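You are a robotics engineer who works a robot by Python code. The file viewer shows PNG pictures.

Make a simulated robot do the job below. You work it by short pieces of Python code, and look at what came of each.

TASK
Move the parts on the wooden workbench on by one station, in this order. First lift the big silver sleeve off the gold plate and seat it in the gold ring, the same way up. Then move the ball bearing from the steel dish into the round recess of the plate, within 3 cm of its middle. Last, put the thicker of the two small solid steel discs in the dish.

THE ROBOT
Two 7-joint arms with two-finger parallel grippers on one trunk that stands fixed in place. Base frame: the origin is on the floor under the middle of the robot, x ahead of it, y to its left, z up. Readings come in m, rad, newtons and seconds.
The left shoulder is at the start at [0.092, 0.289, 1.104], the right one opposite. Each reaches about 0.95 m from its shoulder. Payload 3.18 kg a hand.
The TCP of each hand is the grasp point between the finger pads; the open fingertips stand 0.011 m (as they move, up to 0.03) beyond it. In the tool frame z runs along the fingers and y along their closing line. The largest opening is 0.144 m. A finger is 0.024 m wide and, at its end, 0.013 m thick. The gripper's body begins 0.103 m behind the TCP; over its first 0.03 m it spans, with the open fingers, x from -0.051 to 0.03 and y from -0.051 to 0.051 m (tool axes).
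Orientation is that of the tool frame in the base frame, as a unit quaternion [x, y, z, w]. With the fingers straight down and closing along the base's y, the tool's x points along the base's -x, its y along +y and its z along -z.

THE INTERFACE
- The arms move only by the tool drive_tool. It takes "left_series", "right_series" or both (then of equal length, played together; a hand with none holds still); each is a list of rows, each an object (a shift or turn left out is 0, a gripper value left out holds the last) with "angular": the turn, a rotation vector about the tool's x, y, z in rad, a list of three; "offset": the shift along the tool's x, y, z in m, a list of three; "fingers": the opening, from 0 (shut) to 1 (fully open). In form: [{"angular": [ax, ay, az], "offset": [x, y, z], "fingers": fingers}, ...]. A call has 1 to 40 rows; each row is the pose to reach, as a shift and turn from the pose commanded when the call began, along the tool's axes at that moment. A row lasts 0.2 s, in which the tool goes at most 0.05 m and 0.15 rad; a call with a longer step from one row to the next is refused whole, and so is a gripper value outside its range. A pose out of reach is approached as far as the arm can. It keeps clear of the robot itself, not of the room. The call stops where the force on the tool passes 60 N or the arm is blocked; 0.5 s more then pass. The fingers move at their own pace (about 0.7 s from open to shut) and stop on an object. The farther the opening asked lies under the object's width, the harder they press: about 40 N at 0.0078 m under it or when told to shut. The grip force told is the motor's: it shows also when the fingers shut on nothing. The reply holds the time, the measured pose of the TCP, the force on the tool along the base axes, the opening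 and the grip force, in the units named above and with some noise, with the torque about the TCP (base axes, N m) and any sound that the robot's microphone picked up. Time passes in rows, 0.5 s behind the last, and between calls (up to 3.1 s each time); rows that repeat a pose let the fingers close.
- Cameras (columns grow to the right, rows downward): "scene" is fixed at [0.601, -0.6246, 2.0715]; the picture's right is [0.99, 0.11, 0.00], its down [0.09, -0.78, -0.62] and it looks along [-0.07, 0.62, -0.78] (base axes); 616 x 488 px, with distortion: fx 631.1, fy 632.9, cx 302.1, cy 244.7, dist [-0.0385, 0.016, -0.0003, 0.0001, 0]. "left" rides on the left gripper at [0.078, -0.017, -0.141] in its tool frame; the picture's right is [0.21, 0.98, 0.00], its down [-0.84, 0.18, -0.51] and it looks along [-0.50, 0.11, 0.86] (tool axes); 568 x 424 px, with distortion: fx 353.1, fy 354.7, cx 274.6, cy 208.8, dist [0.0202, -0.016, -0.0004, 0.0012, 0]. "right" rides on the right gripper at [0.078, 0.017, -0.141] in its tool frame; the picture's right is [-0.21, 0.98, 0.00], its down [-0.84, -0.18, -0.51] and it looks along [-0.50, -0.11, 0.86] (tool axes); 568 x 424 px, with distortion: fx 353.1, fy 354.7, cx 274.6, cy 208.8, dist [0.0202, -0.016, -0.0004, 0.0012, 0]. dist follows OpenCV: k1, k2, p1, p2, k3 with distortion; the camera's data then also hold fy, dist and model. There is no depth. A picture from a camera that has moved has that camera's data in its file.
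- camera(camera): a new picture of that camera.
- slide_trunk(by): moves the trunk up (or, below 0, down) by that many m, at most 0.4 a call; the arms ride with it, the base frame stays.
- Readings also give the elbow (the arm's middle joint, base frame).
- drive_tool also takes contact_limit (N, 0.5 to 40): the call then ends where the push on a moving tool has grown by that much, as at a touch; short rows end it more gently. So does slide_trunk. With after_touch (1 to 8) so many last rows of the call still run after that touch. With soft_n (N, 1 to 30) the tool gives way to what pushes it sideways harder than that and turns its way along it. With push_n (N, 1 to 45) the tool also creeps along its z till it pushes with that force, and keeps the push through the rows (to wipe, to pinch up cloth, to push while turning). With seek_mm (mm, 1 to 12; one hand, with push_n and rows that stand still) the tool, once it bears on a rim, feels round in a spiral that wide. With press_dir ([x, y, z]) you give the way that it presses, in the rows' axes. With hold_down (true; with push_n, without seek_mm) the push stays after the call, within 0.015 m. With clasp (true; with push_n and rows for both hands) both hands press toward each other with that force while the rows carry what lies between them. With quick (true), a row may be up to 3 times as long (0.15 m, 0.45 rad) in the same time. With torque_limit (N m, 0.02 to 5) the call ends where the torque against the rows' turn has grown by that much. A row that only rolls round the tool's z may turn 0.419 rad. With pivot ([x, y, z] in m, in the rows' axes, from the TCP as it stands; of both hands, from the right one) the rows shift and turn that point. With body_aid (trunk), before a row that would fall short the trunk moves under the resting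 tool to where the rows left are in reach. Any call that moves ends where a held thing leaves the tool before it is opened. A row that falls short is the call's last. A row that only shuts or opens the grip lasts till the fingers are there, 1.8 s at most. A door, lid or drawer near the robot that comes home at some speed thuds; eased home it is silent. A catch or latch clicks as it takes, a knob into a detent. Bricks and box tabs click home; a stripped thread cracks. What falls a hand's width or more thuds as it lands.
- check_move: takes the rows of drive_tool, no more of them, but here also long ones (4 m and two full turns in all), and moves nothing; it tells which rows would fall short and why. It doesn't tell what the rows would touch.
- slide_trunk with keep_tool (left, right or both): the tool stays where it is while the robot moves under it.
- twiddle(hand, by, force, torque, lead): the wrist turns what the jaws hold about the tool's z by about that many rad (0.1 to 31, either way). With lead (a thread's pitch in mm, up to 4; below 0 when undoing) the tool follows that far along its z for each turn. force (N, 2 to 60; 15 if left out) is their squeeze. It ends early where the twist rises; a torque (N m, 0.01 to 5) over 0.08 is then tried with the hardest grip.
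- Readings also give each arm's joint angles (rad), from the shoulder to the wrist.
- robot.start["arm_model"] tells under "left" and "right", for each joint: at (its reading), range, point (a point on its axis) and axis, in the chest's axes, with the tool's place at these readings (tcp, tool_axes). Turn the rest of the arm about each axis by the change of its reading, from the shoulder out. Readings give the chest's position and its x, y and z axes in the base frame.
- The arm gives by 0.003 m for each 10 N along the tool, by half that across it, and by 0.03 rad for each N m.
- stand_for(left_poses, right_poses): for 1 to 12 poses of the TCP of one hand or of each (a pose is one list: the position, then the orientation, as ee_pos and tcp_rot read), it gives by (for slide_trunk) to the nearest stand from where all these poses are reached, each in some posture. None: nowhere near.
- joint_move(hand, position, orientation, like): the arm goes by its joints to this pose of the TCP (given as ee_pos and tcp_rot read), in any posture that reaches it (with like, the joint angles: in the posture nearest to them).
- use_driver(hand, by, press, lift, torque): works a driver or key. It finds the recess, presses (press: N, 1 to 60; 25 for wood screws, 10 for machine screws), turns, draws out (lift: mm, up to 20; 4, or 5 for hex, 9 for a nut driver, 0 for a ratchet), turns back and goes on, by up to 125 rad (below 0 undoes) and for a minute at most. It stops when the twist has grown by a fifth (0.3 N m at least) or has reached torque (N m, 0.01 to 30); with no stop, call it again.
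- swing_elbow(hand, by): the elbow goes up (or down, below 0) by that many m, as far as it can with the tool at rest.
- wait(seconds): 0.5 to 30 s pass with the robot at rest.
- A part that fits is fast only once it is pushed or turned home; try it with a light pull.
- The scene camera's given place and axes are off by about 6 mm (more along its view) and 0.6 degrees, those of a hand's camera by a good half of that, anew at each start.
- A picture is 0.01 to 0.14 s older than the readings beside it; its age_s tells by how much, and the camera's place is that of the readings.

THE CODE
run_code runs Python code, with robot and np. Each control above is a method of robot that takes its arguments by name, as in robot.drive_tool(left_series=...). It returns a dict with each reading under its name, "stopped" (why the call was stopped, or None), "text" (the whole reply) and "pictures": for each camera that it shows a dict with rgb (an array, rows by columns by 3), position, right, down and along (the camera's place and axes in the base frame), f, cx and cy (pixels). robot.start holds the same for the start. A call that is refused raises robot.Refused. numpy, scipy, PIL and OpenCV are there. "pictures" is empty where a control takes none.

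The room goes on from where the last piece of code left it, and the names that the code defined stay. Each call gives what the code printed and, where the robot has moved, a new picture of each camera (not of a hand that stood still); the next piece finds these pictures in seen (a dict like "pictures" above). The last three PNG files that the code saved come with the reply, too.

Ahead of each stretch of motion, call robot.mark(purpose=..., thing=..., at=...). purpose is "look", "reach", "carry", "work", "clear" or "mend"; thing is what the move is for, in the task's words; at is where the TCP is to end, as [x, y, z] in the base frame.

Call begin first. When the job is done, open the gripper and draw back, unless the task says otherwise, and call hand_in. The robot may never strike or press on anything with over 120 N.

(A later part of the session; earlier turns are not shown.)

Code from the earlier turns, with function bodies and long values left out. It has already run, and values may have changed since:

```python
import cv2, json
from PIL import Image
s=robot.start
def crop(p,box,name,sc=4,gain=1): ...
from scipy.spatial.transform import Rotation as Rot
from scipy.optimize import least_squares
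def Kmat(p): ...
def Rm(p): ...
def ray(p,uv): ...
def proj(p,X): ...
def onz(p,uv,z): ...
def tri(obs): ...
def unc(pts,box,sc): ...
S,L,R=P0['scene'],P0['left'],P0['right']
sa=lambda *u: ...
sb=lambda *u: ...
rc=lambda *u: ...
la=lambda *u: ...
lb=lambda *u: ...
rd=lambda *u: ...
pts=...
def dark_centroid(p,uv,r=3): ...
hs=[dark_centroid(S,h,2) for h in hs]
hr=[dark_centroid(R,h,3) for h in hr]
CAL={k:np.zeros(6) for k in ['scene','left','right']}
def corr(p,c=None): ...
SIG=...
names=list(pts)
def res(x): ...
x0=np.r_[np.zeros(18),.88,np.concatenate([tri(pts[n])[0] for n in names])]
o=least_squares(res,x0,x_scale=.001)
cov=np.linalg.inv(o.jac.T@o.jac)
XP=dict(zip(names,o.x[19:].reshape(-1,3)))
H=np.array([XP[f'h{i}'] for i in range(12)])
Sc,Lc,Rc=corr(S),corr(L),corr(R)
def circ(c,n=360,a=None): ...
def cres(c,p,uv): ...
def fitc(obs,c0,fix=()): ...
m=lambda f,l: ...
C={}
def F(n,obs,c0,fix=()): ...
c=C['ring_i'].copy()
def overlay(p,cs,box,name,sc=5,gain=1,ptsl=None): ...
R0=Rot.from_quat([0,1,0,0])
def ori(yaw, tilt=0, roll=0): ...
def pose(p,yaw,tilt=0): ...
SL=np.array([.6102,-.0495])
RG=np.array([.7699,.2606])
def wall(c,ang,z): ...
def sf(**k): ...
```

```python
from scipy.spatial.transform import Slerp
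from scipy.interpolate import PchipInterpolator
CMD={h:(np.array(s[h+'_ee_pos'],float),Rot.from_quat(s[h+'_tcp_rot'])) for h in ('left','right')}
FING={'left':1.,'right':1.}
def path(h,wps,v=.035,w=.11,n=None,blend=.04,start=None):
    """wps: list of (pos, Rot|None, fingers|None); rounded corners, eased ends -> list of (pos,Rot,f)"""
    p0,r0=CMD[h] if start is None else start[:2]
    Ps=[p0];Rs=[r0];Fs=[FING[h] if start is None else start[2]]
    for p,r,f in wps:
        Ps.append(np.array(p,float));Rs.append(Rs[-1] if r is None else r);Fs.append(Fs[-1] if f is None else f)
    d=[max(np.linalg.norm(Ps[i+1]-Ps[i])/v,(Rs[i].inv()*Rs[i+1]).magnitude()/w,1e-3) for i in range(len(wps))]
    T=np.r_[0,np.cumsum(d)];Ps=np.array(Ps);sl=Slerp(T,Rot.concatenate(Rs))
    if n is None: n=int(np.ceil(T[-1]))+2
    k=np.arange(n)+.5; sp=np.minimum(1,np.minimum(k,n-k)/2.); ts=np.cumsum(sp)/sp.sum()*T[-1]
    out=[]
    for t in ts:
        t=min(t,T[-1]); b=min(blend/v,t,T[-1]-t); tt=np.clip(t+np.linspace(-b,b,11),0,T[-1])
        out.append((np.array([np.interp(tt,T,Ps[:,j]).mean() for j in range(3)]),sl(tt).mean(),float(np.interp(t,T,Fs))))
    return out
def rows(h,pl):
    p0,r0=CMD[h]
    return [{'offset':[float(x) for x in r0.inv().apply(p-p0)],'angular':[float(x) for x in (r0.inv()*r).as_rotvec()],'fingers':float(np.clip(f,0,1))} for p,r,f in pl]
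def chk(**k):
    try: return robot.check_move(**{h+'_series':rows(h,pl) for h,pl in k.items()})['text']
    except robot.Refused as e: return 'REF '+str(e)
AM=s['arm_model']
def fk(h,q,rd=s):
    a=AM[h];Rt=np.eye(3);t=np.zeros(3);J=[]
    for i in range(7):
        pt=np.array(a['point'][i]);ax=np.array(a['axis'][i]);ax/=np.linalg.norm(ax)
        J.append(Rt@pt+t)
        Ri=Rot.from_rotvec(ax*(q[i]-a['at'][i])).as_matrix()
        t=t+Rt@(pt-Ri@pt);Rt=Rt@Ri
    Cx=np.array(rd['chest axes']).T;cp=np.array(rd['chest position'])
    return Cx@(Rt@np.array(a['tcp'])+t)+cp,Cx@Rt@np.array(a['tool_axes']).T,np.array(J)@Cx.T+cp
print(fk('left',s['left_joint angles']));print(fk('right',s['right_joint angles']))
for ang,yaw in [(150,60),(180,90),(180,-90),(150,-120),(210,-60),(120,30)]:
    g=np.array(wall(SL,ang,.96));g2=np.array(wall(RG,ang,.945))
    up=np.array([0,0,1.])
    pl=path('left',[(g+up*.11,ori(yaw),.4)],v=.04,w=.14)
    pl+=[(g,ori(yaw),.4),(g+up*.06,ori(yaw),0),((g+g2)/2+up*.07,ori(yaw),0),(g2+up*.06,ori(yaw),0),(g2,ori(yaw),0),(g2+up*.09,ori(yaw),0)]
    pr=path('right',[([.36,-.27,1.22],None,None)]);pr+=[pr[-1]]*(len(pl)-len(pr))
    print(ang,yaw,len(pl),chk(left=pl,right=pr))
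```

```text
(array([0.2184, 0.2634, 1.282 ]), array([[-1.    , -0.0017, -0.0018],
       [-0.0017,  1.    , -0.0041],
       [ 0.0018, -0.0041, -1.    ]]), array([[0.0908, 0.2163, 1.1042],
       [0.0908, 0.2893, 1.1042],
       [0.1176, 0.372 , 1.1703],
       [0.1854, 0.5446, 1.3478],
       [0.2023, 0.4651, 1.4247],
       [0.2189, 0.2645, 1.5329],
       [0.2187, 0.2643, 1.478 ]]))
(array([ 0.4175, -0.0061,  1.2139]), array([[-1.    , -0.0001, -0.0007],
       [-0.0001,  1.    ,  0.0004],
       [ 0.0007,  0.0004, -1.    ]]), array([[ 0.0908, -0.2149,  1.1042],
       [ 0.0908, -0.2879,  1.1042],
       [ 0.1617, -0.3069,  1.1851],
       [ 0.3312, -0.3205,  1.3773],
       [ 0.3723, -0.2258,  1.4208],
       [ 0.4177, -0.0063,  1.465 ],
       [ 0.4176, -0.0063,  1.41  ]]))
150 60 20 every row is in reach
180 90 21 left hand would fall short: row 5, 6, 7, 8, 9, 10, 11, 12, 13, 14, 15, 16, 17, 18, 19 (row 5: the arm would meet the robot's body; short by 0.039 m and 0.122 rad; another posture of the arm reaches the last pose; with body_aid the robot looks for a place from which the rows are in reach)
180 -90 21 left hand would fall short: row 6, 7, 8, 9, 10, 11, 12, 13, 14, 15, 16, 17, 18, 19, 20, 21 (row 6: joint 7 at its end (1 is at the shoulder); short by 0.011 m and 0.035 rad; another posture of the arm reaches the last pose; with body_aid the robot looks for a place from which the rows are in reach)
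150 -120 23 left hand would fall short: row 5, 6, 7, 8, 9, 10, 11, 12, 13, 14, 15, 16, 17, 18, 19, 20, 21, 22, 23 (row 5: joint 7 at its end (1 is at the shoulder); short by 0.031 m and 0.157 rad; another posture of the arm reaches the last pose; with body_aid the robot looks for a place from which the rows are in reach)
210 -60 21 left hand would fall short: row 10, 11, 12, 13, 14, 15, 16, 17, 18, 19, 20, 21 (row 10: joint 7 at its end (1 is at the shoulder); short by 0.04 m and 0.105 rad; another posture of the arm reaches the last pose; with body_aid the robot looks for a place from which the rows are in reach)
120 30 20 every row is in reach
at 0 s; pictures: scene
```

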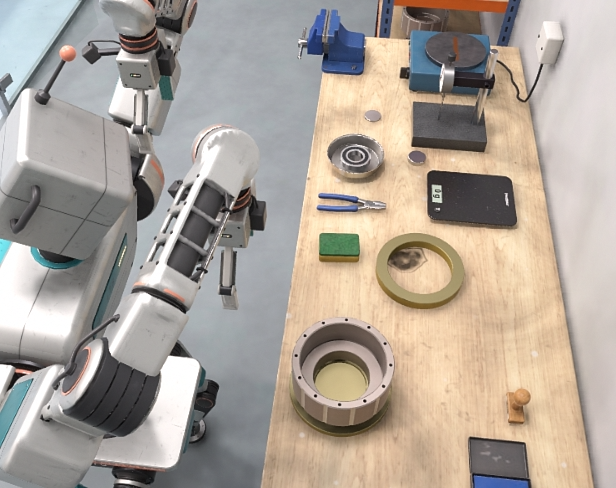

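```python
up=np.array([0,0,1.])
LOG=[]
def show(r,h='left'):
    print('t',r['time'],'stop',r['stopped'],'pos',r[h+'_ee_pos'],'rot err',(Rot.from_quat(r[h+'_tcp_rot'])*CMD[h][1].inv()).as_rotvec(),'F',r[h+'_wrist_force'],'T',r[h+'_torque'],'w',r[h+'_grip_width'],'gf',r[h+'_grasp_force'])
    for l in r['text'].splitlines():
        if not l.startswith(('left_','right_','time','chest axes','trunk')): print('  ',l)
def go(opts={},**k):
    r=robot.drive_tool(**{h+'_series':rows(h,pl) for h,pl in k.items()},**opts)
    for h,pl in k.items():
        CMD[h]=(pl[-1][0].copy(),pl[-1][1]);FING[h]=pl[-1][2]
        show(r,h)
        if r['stopped']: CMD[h]=(np.array(r[h+'_ee_pos'],float),Rot.from_quat(r[h+'_tcp_rot']))
    LOG.append(r);return r
g=np.array(wall(SL,150,.96))
pl=path('left',[([.40,.16,1.19],ori(28),.7),(g+up*.10,ori(60),.4)],v=.035)
pr=path('right',[([.38,-.26,1.2147],None,None)]);pr+=[pr[-1]]*(len(pl)-len(pr))
c=chk(left=pl,right=pr);print(len(pl),c)
if 'every row' in c:
    robot.mark(purpose='reach',thing='big silver sleeve',at=list(map(float,g)))
    r=go(left=pl,right=pr);print(r['text'])
```

```text
16 every row is in reach
t 3.6 stop None pos [0.5335, -0.0027, 1.0598] rot err [0.0007 0.0027 0.    ] F [-0.1, 0.5, 0.5] T [-0.01, -0.04, 0.03] w 0.0587 gf 0.1
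   left joints allow a turn about the tool's z of: [1.396, -4.887]
   right joints allow a turn about the tool's z of: [6.109, 0.0]
   chest position: [0.0713, 0.0006, 1.1082]
t 3.6 stop None pos [0.3773, -0.259, 1.2143] rot err [-0.    -0.002 -0.   ] F [-0.5, 0.8, 0.3] T [-0.04, 0.0, 0.01] w 0.1436 gf 0.1
   left joints allow a turn about the tool's z of: [1.396, -4.887]
   right joints allow a turn about the tool's z of: [6.109, 0.0]
   chest position: [0.0713, 0.0006, 1.1082]
time: 3.6
left_ee_pos: [0.5335, -0.0027, 1.0598]
left_tcp_rot: [-0.5, 0.866, 0.001, -0.001]
left_wrist_force: [-0.1, 0.5, 0.5]
left_torque: [-0.01, -0.04, 0.03]
left_grip_width: 0.0587
left_grasp_force: 0.1
left_joint angles: [2.201, 0.148, -1.557, 1.44, -1.873, 2.101, -1.492]
left_elbow: [0.4253, 0.3101, 1.2563]
right_ee_pos: [0.3773, -0.259, 1.2143]
right_tcp_rot: [0.0, 1.0, 0.0, 0.0]
right_wrist_force: [-0.5, 0.8, 0.3]
right_torque: [-0.04, 0.0, 0.01]
right_grip_width: 0.1436
right_grasp_force: 0.1
right_joint angles: [2.801, 0.826, -1.735, 1.89, -1.649, 2.449, -2.927]
right_elbow: [0.2367, -0.5381, 1.3326]
left joints allow a turn about the tool's z of: [1.396, -4.887]
right joints allow a turn about the tool's z of: [6.109, 0.0]
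trunk travel left (down, up): [-0.188, 0.182]
chest position: [0.0713, 0.0006, 1.1082]
chest axes: [[0.9795, 0.0, -0.2015], [0.0, 1.0, 0.0001], [0.2015, -0.0001, 0.9795]]
at 4 s; pictures: scene, right, left
```

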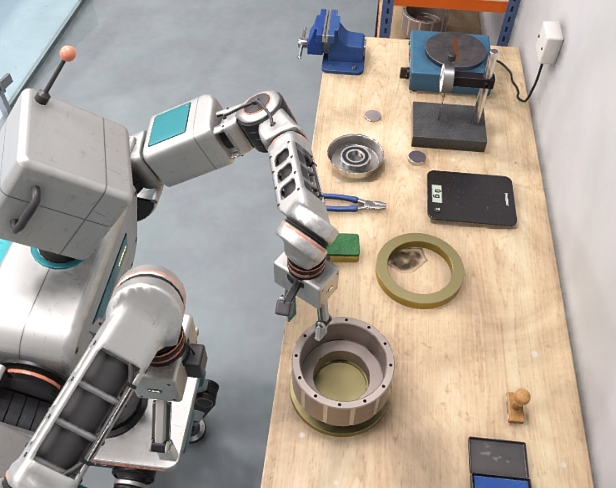

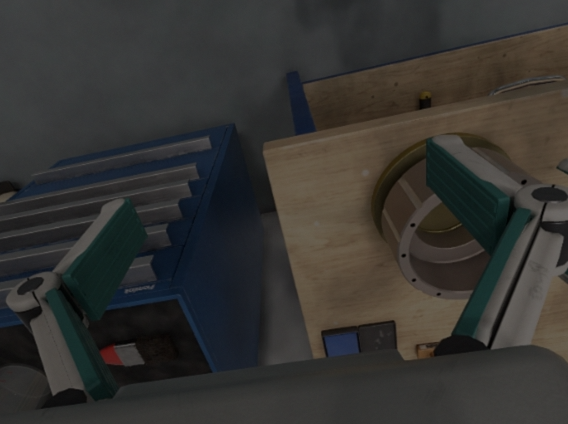

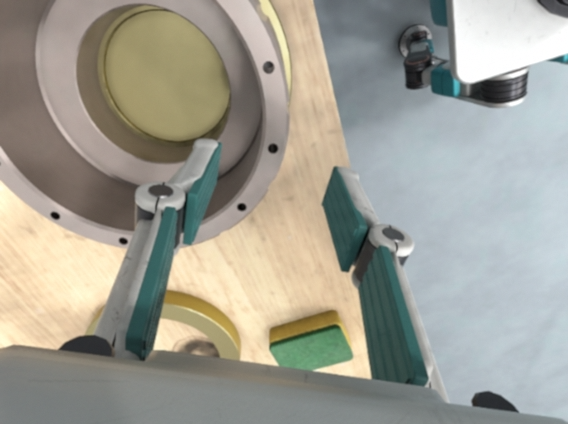

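```python
L1=dict(seen['left'],cam='left');R1=dict(seen['right'],cam='right');S1=dict(seen['scene'],cam='scene')
print(proj(corr(L1),H));print(proj(corr(R1),H));print(proj(corr(R1),XP['A']),proj(corr(L1),XP['B']))
overlay(corr(L1),C.values(),(0,0,400,380),'a.png',3)
overlay(corr(R1),C.values(),(340,110,540,320),'b.png',5,2)
crop(S1,(250,220,420,440),'c.png',5)
```

```text
[[189.2275 239.2355]
 [124.1316 242.2707]
 [ 55.8511 216.8177]
 [ -4.8742 163.3785]
 [-42.3592  85.4971]
 [-36.7468  -0.9603]
 [ 23.1695 -65.5632]
 [122.3189 -73.1699]
 [216.7344 -18.142 ]
 [269.4216  67.8284]
 [273.9325 149.295 ]
 [242.6561 208.046 ]]
[[553.6504 230.8858]
 [537.3424 260.7332]
 [507.3633 283.5361]
 [472.0042 295.1079]
 [438.4382 293.7512]
 [413.6756 279.7268]
 [403.4583 255.1425]
 [412.5322 224.7537]
 [441.2659 196.5768]
 [482.8517 179.9435]
 [523.7602 181.8434]
 [549.6695 201.3584]]
[[365.1069 172.3181]] [[353.1866 194.1736]]
at 4 s; pictures: a.png, b.png, c.png
```

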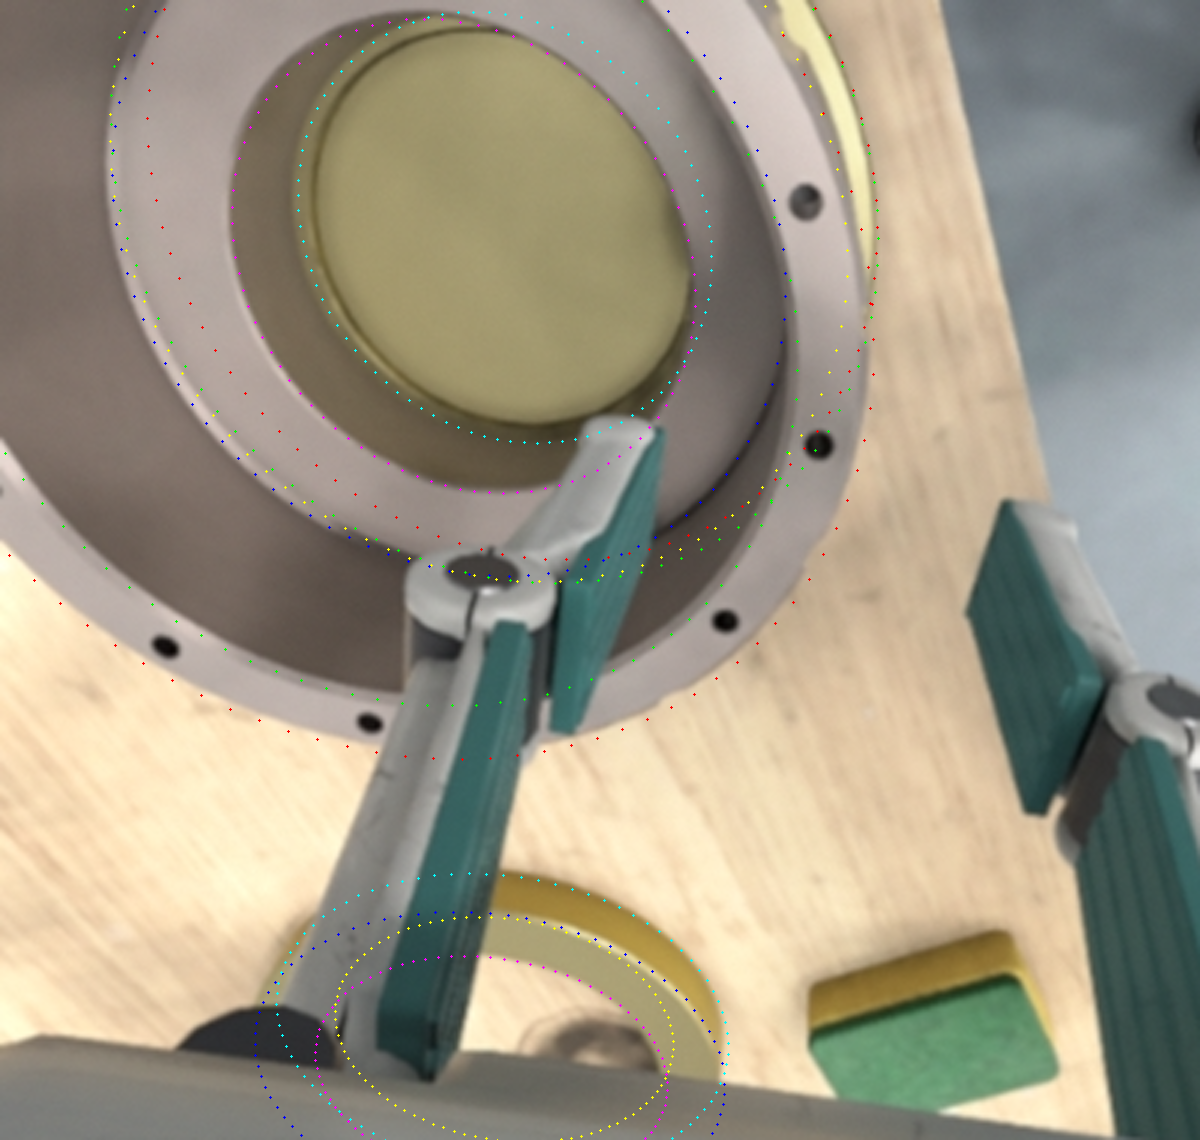

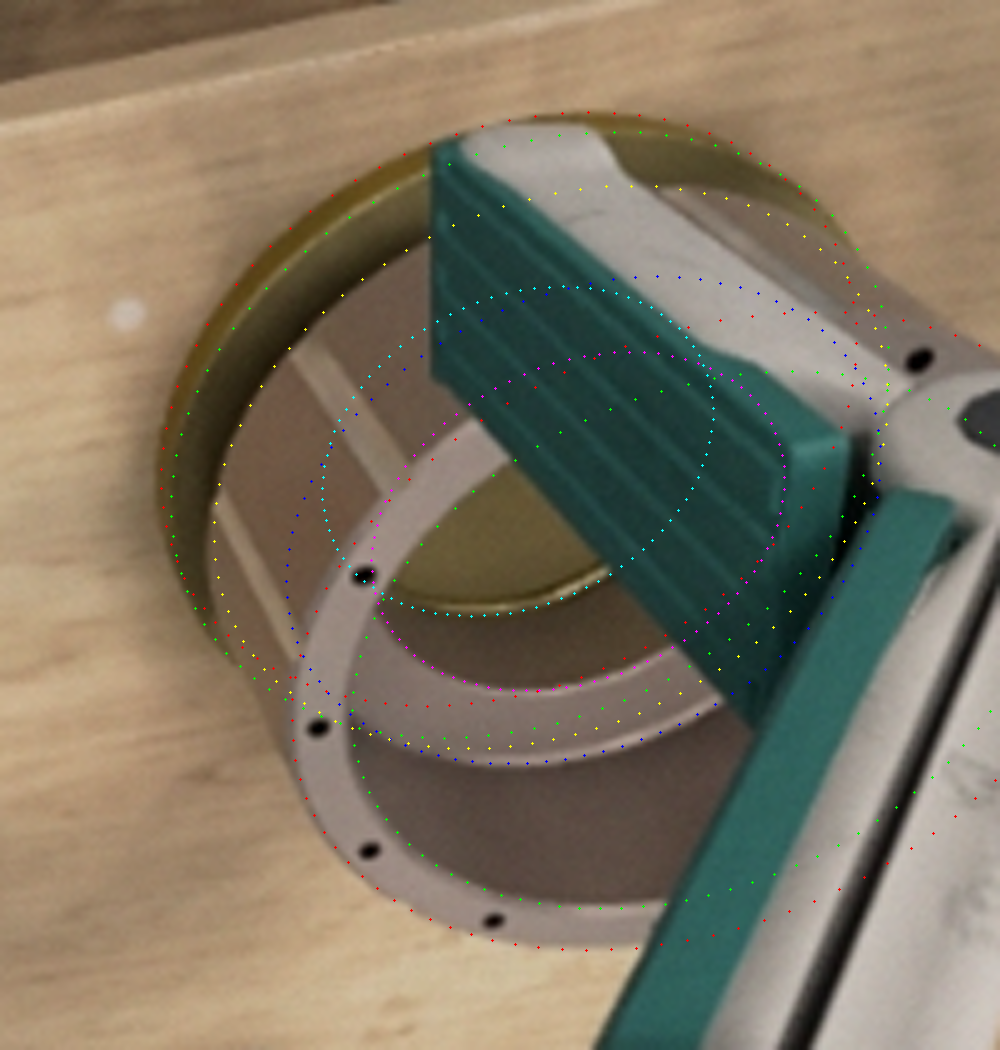

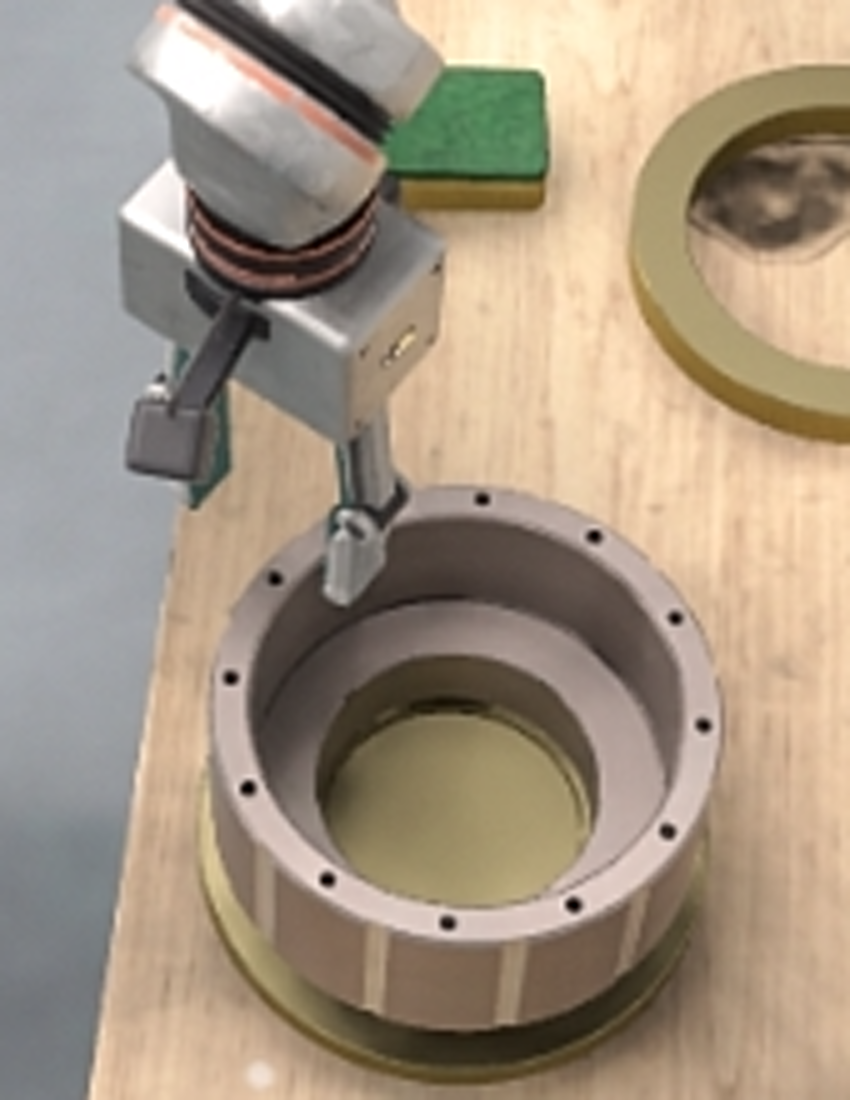

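```python
l3=lambda *u:unc(u,(0,0),3); r5=lambda *u:unc(u,(340,110),5)
for i,u in [(1,(369,722)),(2,(165,647)),(9,(805,202)),(10,(818,445)),(11,(725,621))]: pts[f'h{i}'].append((L1,l3(*u)))
for i,u in [(4,(493,920)),(5,(369,851)),(6,(318,727)),(7,(363,575)),(10,(919,360))]: pts[f'h{i}'].append((R1,dark_centroid(R1,r5(*u))))
pts['A'].append((R1,r5(127,314)))
pts['h11'].append((L,la(249,370)));pts['h0'].append((L,la(286,457)))
print(proj(Lc,H[[10,11,0]]),la(249,370),la(286,457))
def BA():
    global XP,H,ZT,VC
    names=list(pts);views=list({id(p):p for n in names for p,_ in pts[n]}.values())
    nv=len(views);sv=np.r_[[.0003]*3,[.001]*3]
    def res(x):
        cal={k:x[6*i:6*i+6] for i,k in enumerate(CAL)}
        r=[cal[k]/SIG[k] for k in cal]
        dv=x[19:19+6*nv].reshape(-1,6);r.append((dv/sv).ravel())
        X=x[19+6*nv:].reshape(-1,3)
        cc={id(p):corr(p,cal[p['cam']]+(d if p['cam']!='scene' else 0)) for p,d in zip(views,dv)}
        for n,Xi in zip(names,X):
            sg=.2 if n[0]=='h' else (1 if n[:2]=='sp' else .35)
            for p,uv in pts[n]: r.append((proj(cc[id(p)],Xi)[0]-uv)/sg)
            if n[0].isupper(): r.append([(Xi[2]-x[18])/.0003])
        Hh=X[[i for i,n in enumerate(names) if n[0]=='h']]
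        r.append((Hh[:,2]-Hh[:,2].mean())/.0002)
        return np.concatenate(r)
    x0=np.r_[np.zeros(18),.88,np.zeros(6*nv),np.concatenate([tri(pts[n])[0] for n in names])]
    o=least_squares(res,x0,x_scale=.001,loss='soft_l1',f_scale=2)
    for i,k in enumerate(CAL): CAL[k]=o.x[6*i:6*i+6]
    ZT=o.x[18];cov=np.linalg.inv(o.jac.T@o.jac)
    XP=dict(zip(names,o.x[19+6*nv:].reshape(-1,3)))
    VC={id(p):corr(p,CAL[p['cam']]+d) for p,d in zip(views,o.x[19:19+6*nv].reshape(-1,6))}
    H=np.array([XP[f'h{i}'] for i in range(12)])
    print(o.cost,len(o.fun)-len(x0),CAL,'ZT',ZT,np.sqrt(cov[18,18]));print(H.mean(0),np.linalg.norm(H-H.mean(0),axis=1).mean())
BA()
def toolframe(rd,h='left'): return np.array(rd[h+'_ee_pos']),Rot.from_quat(rd[h+'_tcp_rot'])
def padpt(p,rd,uv,x):
    t,Rr=toolframe(rd);o=Rr.inv().apply(p['position']-t);d=Rr.inv().apply(ray(p,uv)[0])
    return o+d*(x-o[0])/d[0]
for u,x in [((1003,499),.012),((966,610),-.012),((1068,688),.012),((1026,812),-.012),((663,428),.012),((592,582),.012),((574,735),-.012)]:
    print(padpt(corr(L1),r,l3(*u),x))
for u,x in [((422,198),.012),((404,235),-.012),((123,138),.012),((123,179),-.012)]: print('open',padpt(corr(L),s,u,x))
```

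```text
[[ 57.6361 252.6728]
 [ 81.5176 272.7347]
 [ 90.7378 294.7889]] [ 81.875 272.125] [ 91.125 293.875]
7.606846988409676 70 {'scene': array([-0.0009,  0.0031,  0.0006,  0.0029,  0.0003, -0.0019]), 'left': array([ 0.0006,  0.0001,  0.0003,  0.0008, -0.0015,  0.0022]), 'right': array([ 0.0001,  0.001 , -0.0001,  0.0047,  0.001 , -0.0019])} ZT 0.8770554563601887 0.002283965943771376
[ 0.6113 -0.0497  0.9946] 0.09006733358056997
[0.012  0.0298 0.0292]
[-0.012   0.0303  0.0319]
[ 0.012   0.0294 -0.0298]
[-0.012   0.0322 -0.0251]
[ 0.012  -0.0299  0.0306]
[ 0.012  -0.0314 -0.0252]
[-0.012  -0.0315 -0.0249]
open [0.012  0.0718 0.0084]
open [-0.012   0.0738  0.0118]
open [ 0.012  -0.0691  0.0091]
open [-0.012  -0.0715  0.0155]
at 4 s; pictures: none, as the robot has not moved
```

```python
SL=H.mean(0)[:2]
def wall(c,ang,z): a=np.radians(ang); return np.array([c[0]+.0888*np.cos(a),c[1]+.0888*np.sin(a),z])
def sync(h='left',n=4):
    rs=[robot.camera(camera=h) for _ in range(n)]
    if h+'_ee_pos' not in rs[0]: rs=[LOG[-1]]
    p=np.mean([x[h+'_ee_pos'] for x in rs],0);q=Rot.from_quat([x[h+'_tcp_rot'] for x in rs]).mean()
    return p,q,rs
p,q,rs=sync();print(p,[x['left_ee_pos'] for x in rs],[x['time'] for x in rs],CMD['left'][0])
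CMD['left']=(p,q)
g=wall(SL,150,.970)
robot.mark(purpose='reach',thing='big silver sleeve',at=list(map(float,g)))
pl=path('left',[(g+up*.06,ori(60),None),(g,None,.3)],v=.02)
pl+=[(g,ori(60),0.)]*2
r=go(left=pl)
```

```text
[ 0.5335 -0.0027  1.0598] [[0.5335, -0.0027, 1.0598]] [3.6] [ 0.5327 -0.0048  1.06  ]
t 6.3 stop None pos [0.532, -0.0077, 0.9703] rot err [-0.0017 -0.001  -0.0044] F [-0.1, 0.7, 1.5] T [-0.18, -0.06, -0.1] w 0.0155 gf 39.3
   left joints allow a turn about the tool's z of: [1.571, -4.712]
   chest position: [0.0715, 0.0007, 1.1077]
at 6 s; pictures: scene, left
```

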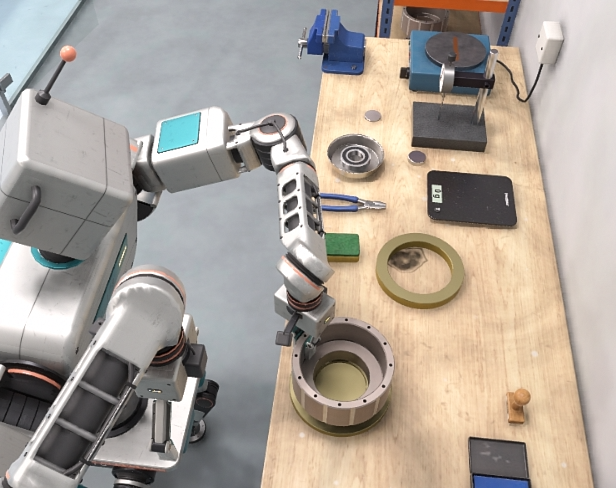

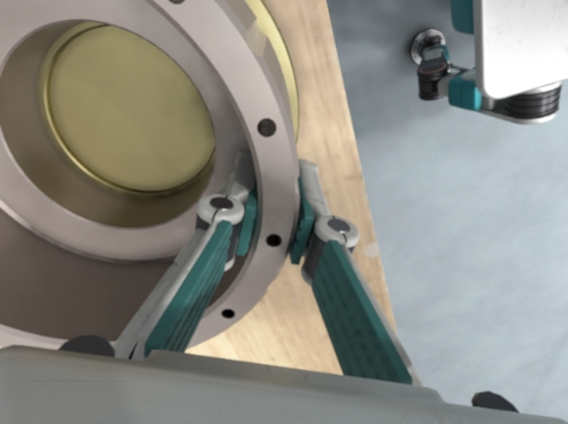

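```python
L2=dict(seen['left'],cam='left');S2=dict(seen['scene'],cam='scene');r2=r
robot.mark(purpose='carry',thing='big silver sleeve',at=list(map(float,wall(RG,150,.958))))
pl=[(g+up*z,ori(60),0.) for z in (.003,.008,.015,.025,.037,.049,.057,.06)]
r=go(left=pl)
```

```text
t 8.4 stop None pos [0.5314, -0.0072, 1.0299] rot err [0. 0. 0.] F [-0.8, 0.8, -24.9] T [0.69, 1.57, 0.03] w 0.0286 gf 40.0
   left joints allow a turn about the tool's z of: [1.571, -4.887]
   chest position: [0.0744, -0.0, 1.1069]
at 8 s; pictures: scene, left
```

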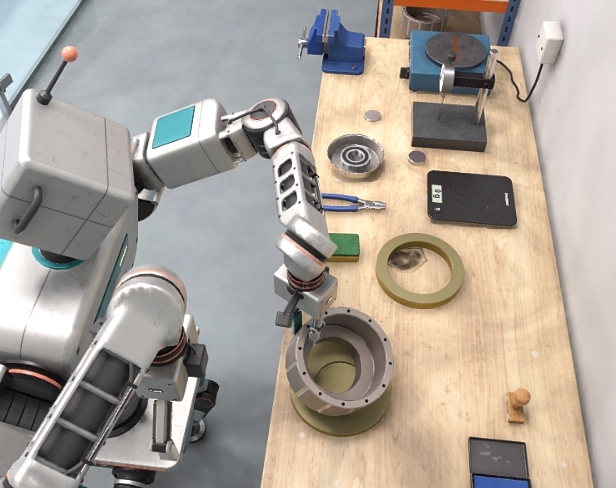

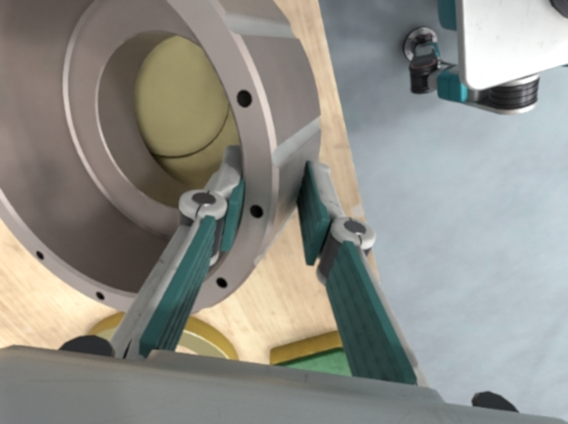

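```python
L3=dict(seen['left'],cam='left');S3=dict(seen['scene'],cam='scene');r3=r
print(rs[0].keys())
R3=dict(robot.camera(camera='right')['pictures']['right'],cam='right')
crop(L3,(0,0,400,380),'a.png',3)
crop(R3,(340,110,560,330),'b.png',5,2.2)
crop(S3,(260,270,420,450),'c.png',6)
```

```text
dict_keys(['stopped', 'text', 'time', 'left_ee_pos', 'left_tcp_rot', 'left_wrist_force', 'left_torque', 'left_grip_width', 'left_grasp_force', 'left_joint angles', 'left_elbow', 'right_ee_pos', 'right_tcp_rot', 'right_wrist_force', 'right_torque', 'right_grip_width', 'right_grasp_force', 'right_joint angles', 'right_elbow', "left joints allow a turn about the tool's z of", "right joints allow a turn about the tool's z of", 'trunk travel left (down, up)', 'chest position', 'chest axes', 'pictures'])
at 8 s; pictures: a.png, b.png, c.png
```

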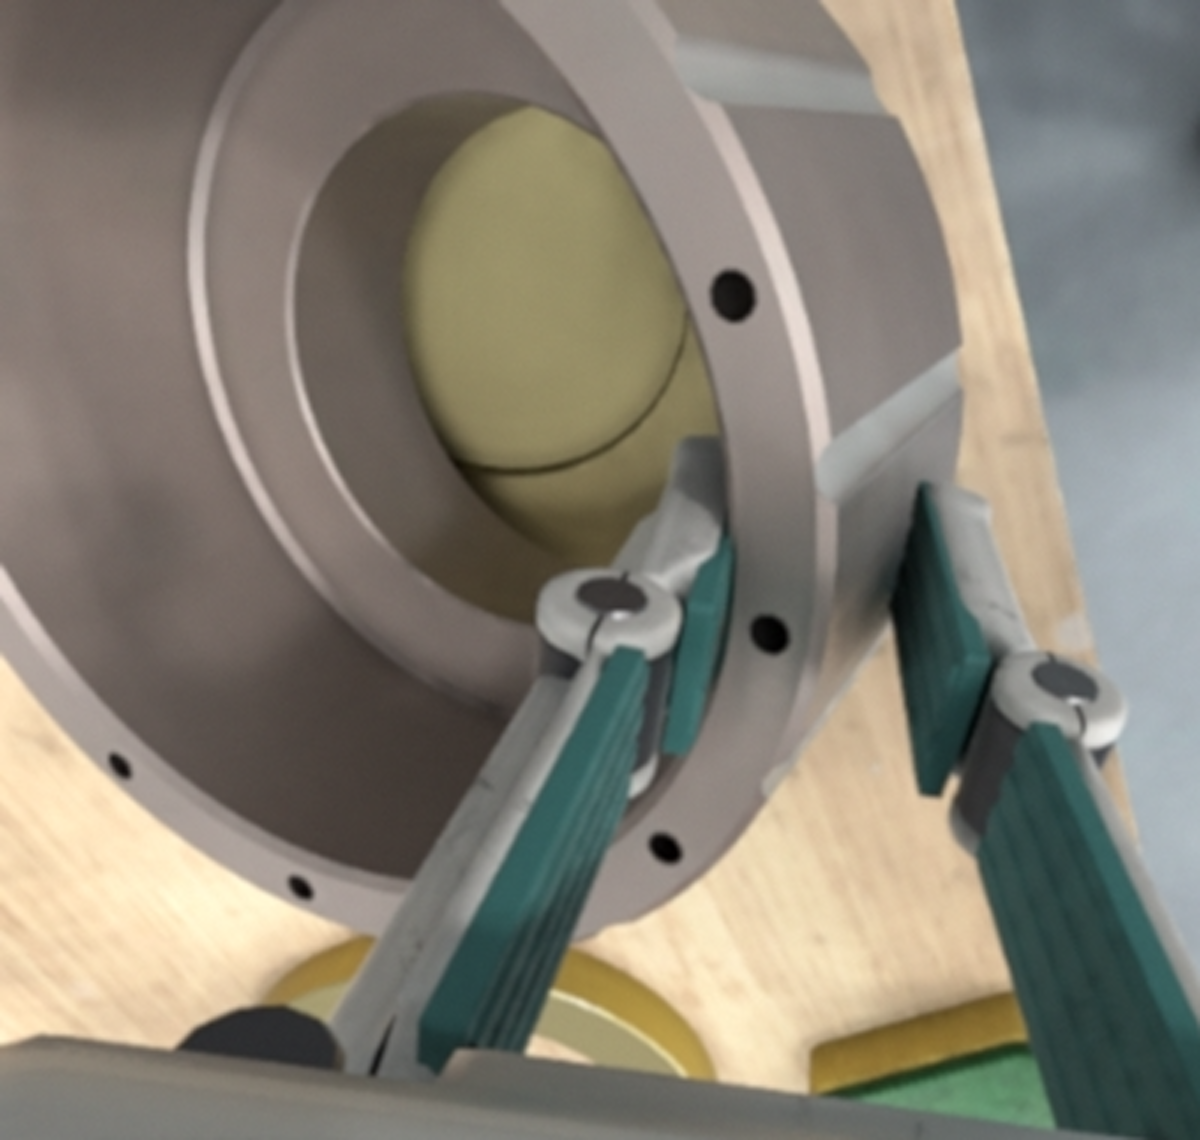

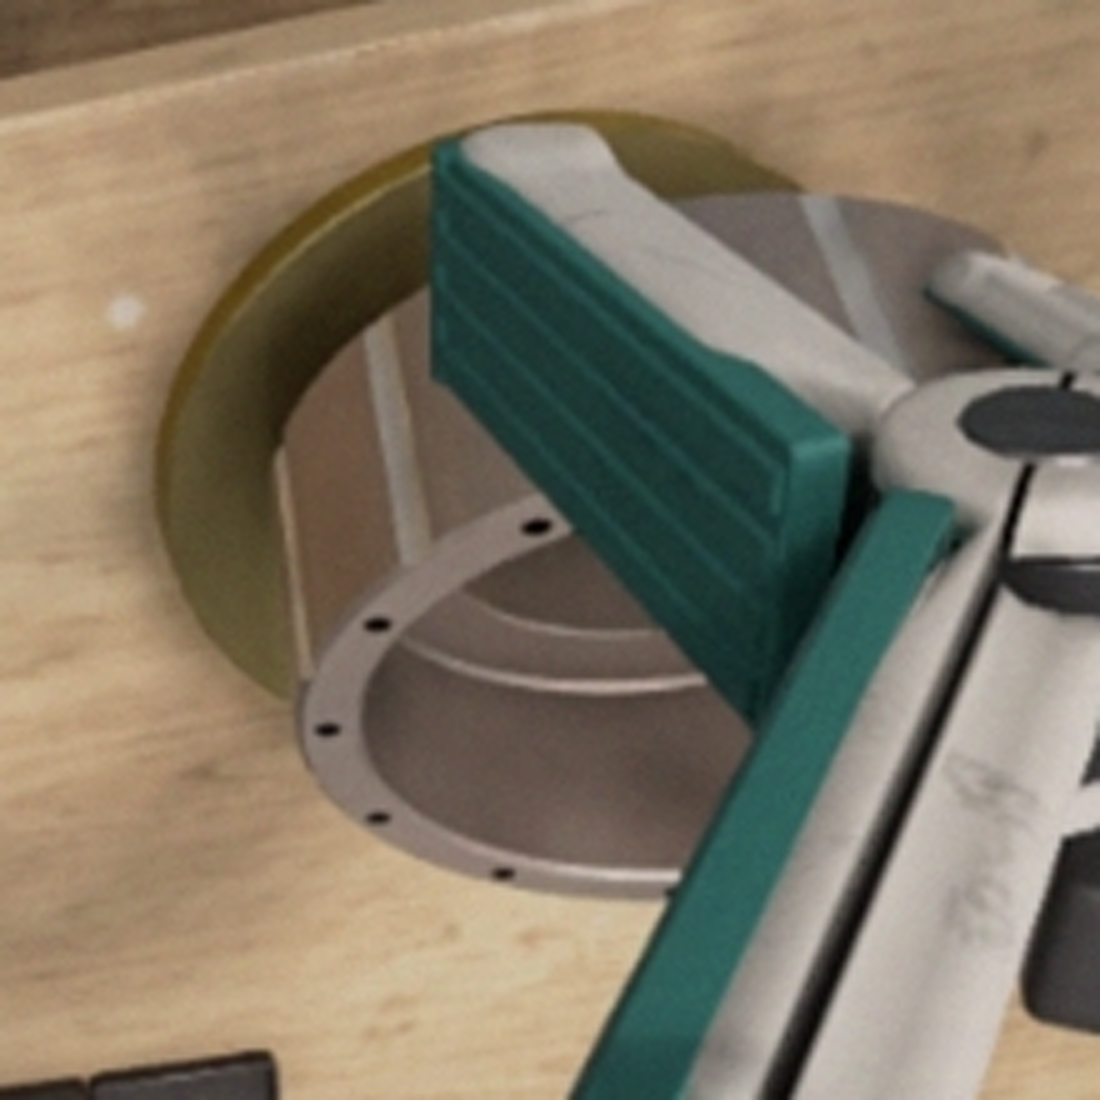

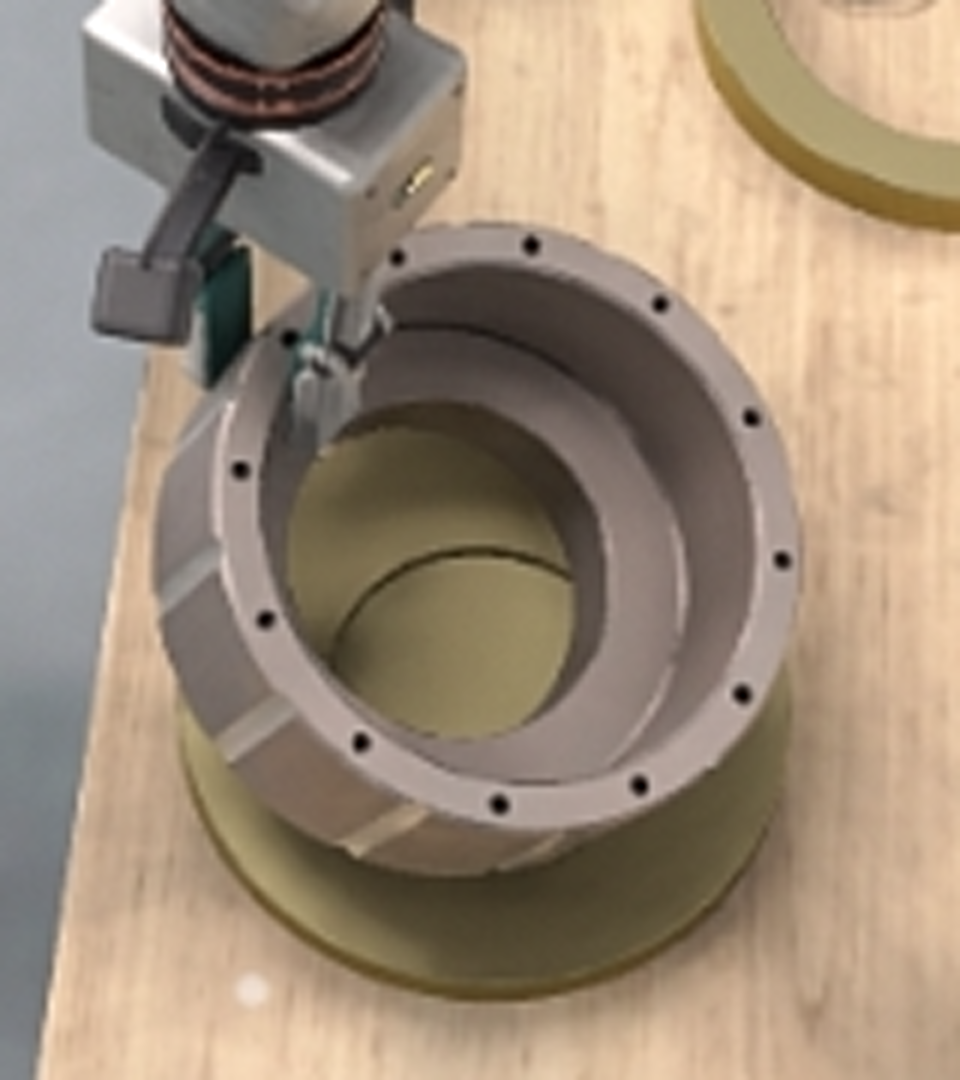

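```python
HM=np.array([[.09*np.cos(a),.09*np.sin(a),0] for a in np.radians(90-30*np.arange(12))])
def sleevefit(obs,p0,R0_=Rot.identity()):
    def f(x):
        X=(Rot.from_rotvec(x[3:])*R0_).apply(HM)+x[:3]
        return np.concatenate([(proj(p,X[list(d)])-np.array(list(d.values()))).ravel()*w for p,d,w in obs])
    o=least_squares(f,np.r_[p0,0,0,0],x_scale=.001)
    return o.x[:3],Rot.from_rotvec(o.x[3:])*R0_,np.sqrt(np.mean(o.fun**2))
s6=lambda *u:unc(u,(260,270),6)
dS={i:dark_centroid(S3,s6(*u),2) for i,u in enumerate([(531,245),(660,303),(751,417),(782,559),(742,693),(639,785),(499,804),(361,742),(266,620),(240,469),(289,338),(397,257)])}
dS[10]=s6(289,338)
dL={i:l3(*u) for i,u in [(9,(733,296)),(10,(770,634)),(11,(665,848)),(1,(300,887)),(2,(120,766))]}
dR={i:r5(*u) for i,u in [(4,(503,874)),(5,(377,818)),(6,(327,730)),(7,(377,624)),(8,(536,526))]}
def ringpts(p,Rr,rad,dz): return Rr.apply(circ([0,0,dz,rad],72))+p
def rep(p,Rr,e):
    n=Rr.apply([0,0,1]);print('top',p,'n',n,'tilt',np.degrees(np.arccos(n[2])).round(1),'dir',np.degrees(np.arctan2(n[1],n[0])).round(0),'rv',Rr.as_rotvec(),'bot c',Rr.apply([0,0,-.103])+p,'low',ringpts(p,Rr,.072,-.103)[:,2].min().round(4),'err',round(e,2))
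for ob in ([(corr(S3),dS,1)],[(corr(L3),dL,1)],[(corr(S3),dS,1),(corr(L3),dL,.3),(corr(R3),dR,.5)]):
    sp,sR,e=sleevefit(ob,[.61,-.05,1.03]);rep(sp,sR,e)
t,Rr=toolframe(r3);print('h10 in tool',Rr.inv().apply(sR.apply(HM[10])+sp-t))
print('before',Rot.from_quat(r2['left_tcp_rot']).inv().apply(H[10]-np.array(r2['left_ee_pos'])))
print('com',sR.apply([0,0,-.055])+sp-t)
```

```text
top [ 0.6157 -0.0483  1.0102] n [ 0.2979 -0.1952  0.9344] tilt 20.9 dir -33.0 rv [0.2082 0.2989 0.0562] bot c [ 0.585  -0.0282  0.914 ] low 0.8884 err 0.07
top [ 0.6143 -0.0469  1.0099] n [ 0.2934 -0.1976  0.9354] tilt 20.7 dir -34.0 rv [0.2101 0.2942 0.0544] bot c [ 0.584  -0.0266  0.9136] low 0.8881 err 0.09
top [ 0.6154 -0.0476  1.0091] n [ 0.29   -0.1913  0.9377] tilt 20.3 dir -33.0 rv [0.2035 0.2907 0.0546] bot c [ 0.5855 -0.0279  0.9126] low 0.8876 err 0.38
h10 in tool [-0.0017 -0.0086 -0.0103]
before [-0.0034  0.0003 -0.0243]
com [ 0.0681 -0.0299 -0.0723]
at 8 s; pictures: none, as the robot has not moved
```

```python
sp,sR,e=sleevefit([(corr(S3),dS,1),(corr(L3),dL,.3)],[.61,-.05,1.03])
rp=ringpts(sp,sR,.072,-.103);low=rp[rp[:,2].argmin()]
n=sR.apply(up);ax=np.cross(n,up);ang=np.arcsin(np.linalg.norm(ax));ax/=np.linalg.norm(ax)
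e150=np.array([np.cos(np.radians(150)),np.sin(np.radians(150)),0])
A_=sR.apply(e150*.081)+sp;B_=sR.apply(e150*.097-up*.046)+sp
def tcp_at(f):
    Q=Rot.from_rotvec(ax*ang*f);a=Q.apply(A_-low)+low;b=Q.apply(B_-low)+low
    return np.r_[((a+b)/2)[:2],b[2]+.03+.002*f]
print(low,tcp_at(0),tcp_at(1),r3['left_ee_pos'])
p0=CMD['left'][0]
pl=[(p0+tcp_at(f)-tcp_at(0),ori(60),0.) for f in np.linspace(0,1,15)[1:]]
c=chk(left=pl);print(c)
if 'every row' in c:
    robot.mark(purpose='mend',thing='big silver sleeve',at=list(map(float,pl[-1][0])))
    r=go(dict(contact_limit=28),left=pl)
```

```text
[ 0.64   -0.0657  0.8853] [ 0.5342 -0.0045  1.0277] [0.5031 0.0179 0.9743] [0.5314, -0.0072, 1.0299]
every row is in reach
t 12.0 stop stopped in row 14 (left hand): the force on the tool changed by as much as was asked; the commanded pose now lies on the row's line, as far along as the tool got pos [0.5053, 0.0131, 0.9868] rot err [-0.0165 -0.0234  0.0028] F [-0.7, 1.1, -16.0] T [0.4, 0.94, -0.02] w 0.0152 gf 40.1
   left joints allow a turn about the tool's z of: [1.745, -4.712]
   chest position: [0.0742, 0.0001, 1.1067]
   stopped in row 14 (left hand): the force on the tool changed by as much as was asked; the commanded pose now lies on the row's line, as far along as the tool got
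at 12 s; pictures: scene, left
```

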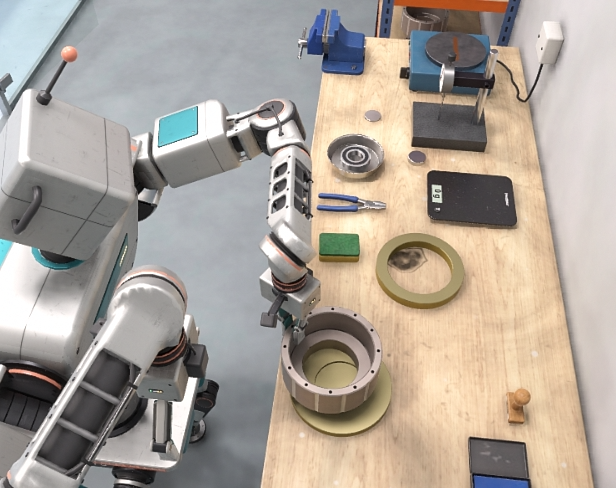

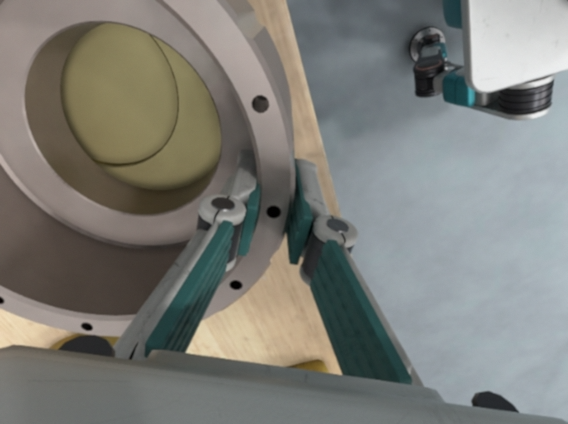

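```python
L4=dict(seen['left'],cam='left');S4=dict(seen['scene'],cam='scene');r4=r
print(pl[-2][0],pl[-1][0])
def autoholes(p,sp,sR,idx,rad=2,search=4,thr=70):
    pc=corr(p);q=proj(pc,sR.apply(HM)+sp);g_=cv2.GaussianBlur(p['rgb'].astype(float).mean(2),(0,0),.7);d={}
    for i in idx:
        x,y=np.round(q[i]).astype(int)
        if min(x,y)<search+rad+1 or x>g_.shape[1]-search-rad-2 or y>g_.shape[0]-search-rad-2: continue
        w=g_[y-search:y+search+1,x-search:x+search+1];j=np.unravel_index(w.argmin(),w.shape)
        if w.min()<thr+30: d[i]=dark_centroid(p,(x-search+j[1],y-search+j[0]),rad)
    return d
Q=Rot.from_rotvec(ax*ang);sp4,sR4=Q.apply(sp-low)+low,Q*sR
dL={9:(260,103),10:(273.3,211.5),11:(236,285),1:(87,326.5)}
dL={i:dark_centroid(L4,u,11 if i==9 else 8) for i,u in dL.items()}
sp4,sR4,e=sleevefit([(corr(L4),dL,1)],sp4,sR4);rep(sp4,sR4,e)
dS=autoholes(S4,sp4,sR4,range(10),search=3);print(list(dS))
sp4s,sR4s,e=sleevefit([(corr(S4),dS,1)],sp4,sR4);rep(sp4s,sR4s,e)
t,Rr=toolframe(r4);print('h10 in tool',Rr.inv().apply(sR4.apply(HM[10])+sp4-t))
overlay(corr(S4),[C['plate_top']],(260,270,420,450),'c.png',6)
```

```text
[0.505  0.0159 0.9808] [0.5033 0.0171 0.9766]
top [ 0.586  -0.0248  0.9945] n [0.0024 0.0045 1.    ] tilt 0.3 dir 62.0 rv [-0.0045  0.0025  0.0586] bot c [ 0.5857 -0.0253  0.8915] low 0.8911 err 0.05
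[0, 1, 2, 3, 4, 5, 6, 7, 8, 9]
top [ 0.5874 -0.0281  0.9967] n [0.0025 0.0007 1.    ] tilt 0.2 dir 16.0 rv [-0.0006  0.0025  0.0599] bot c [ 0.5871 -0.0282  0.8937] low 0.8935 err 0.05
h10 in tool [-0.0022  0.0008 -0.0077]
at 12 s; pictures: c.png
```

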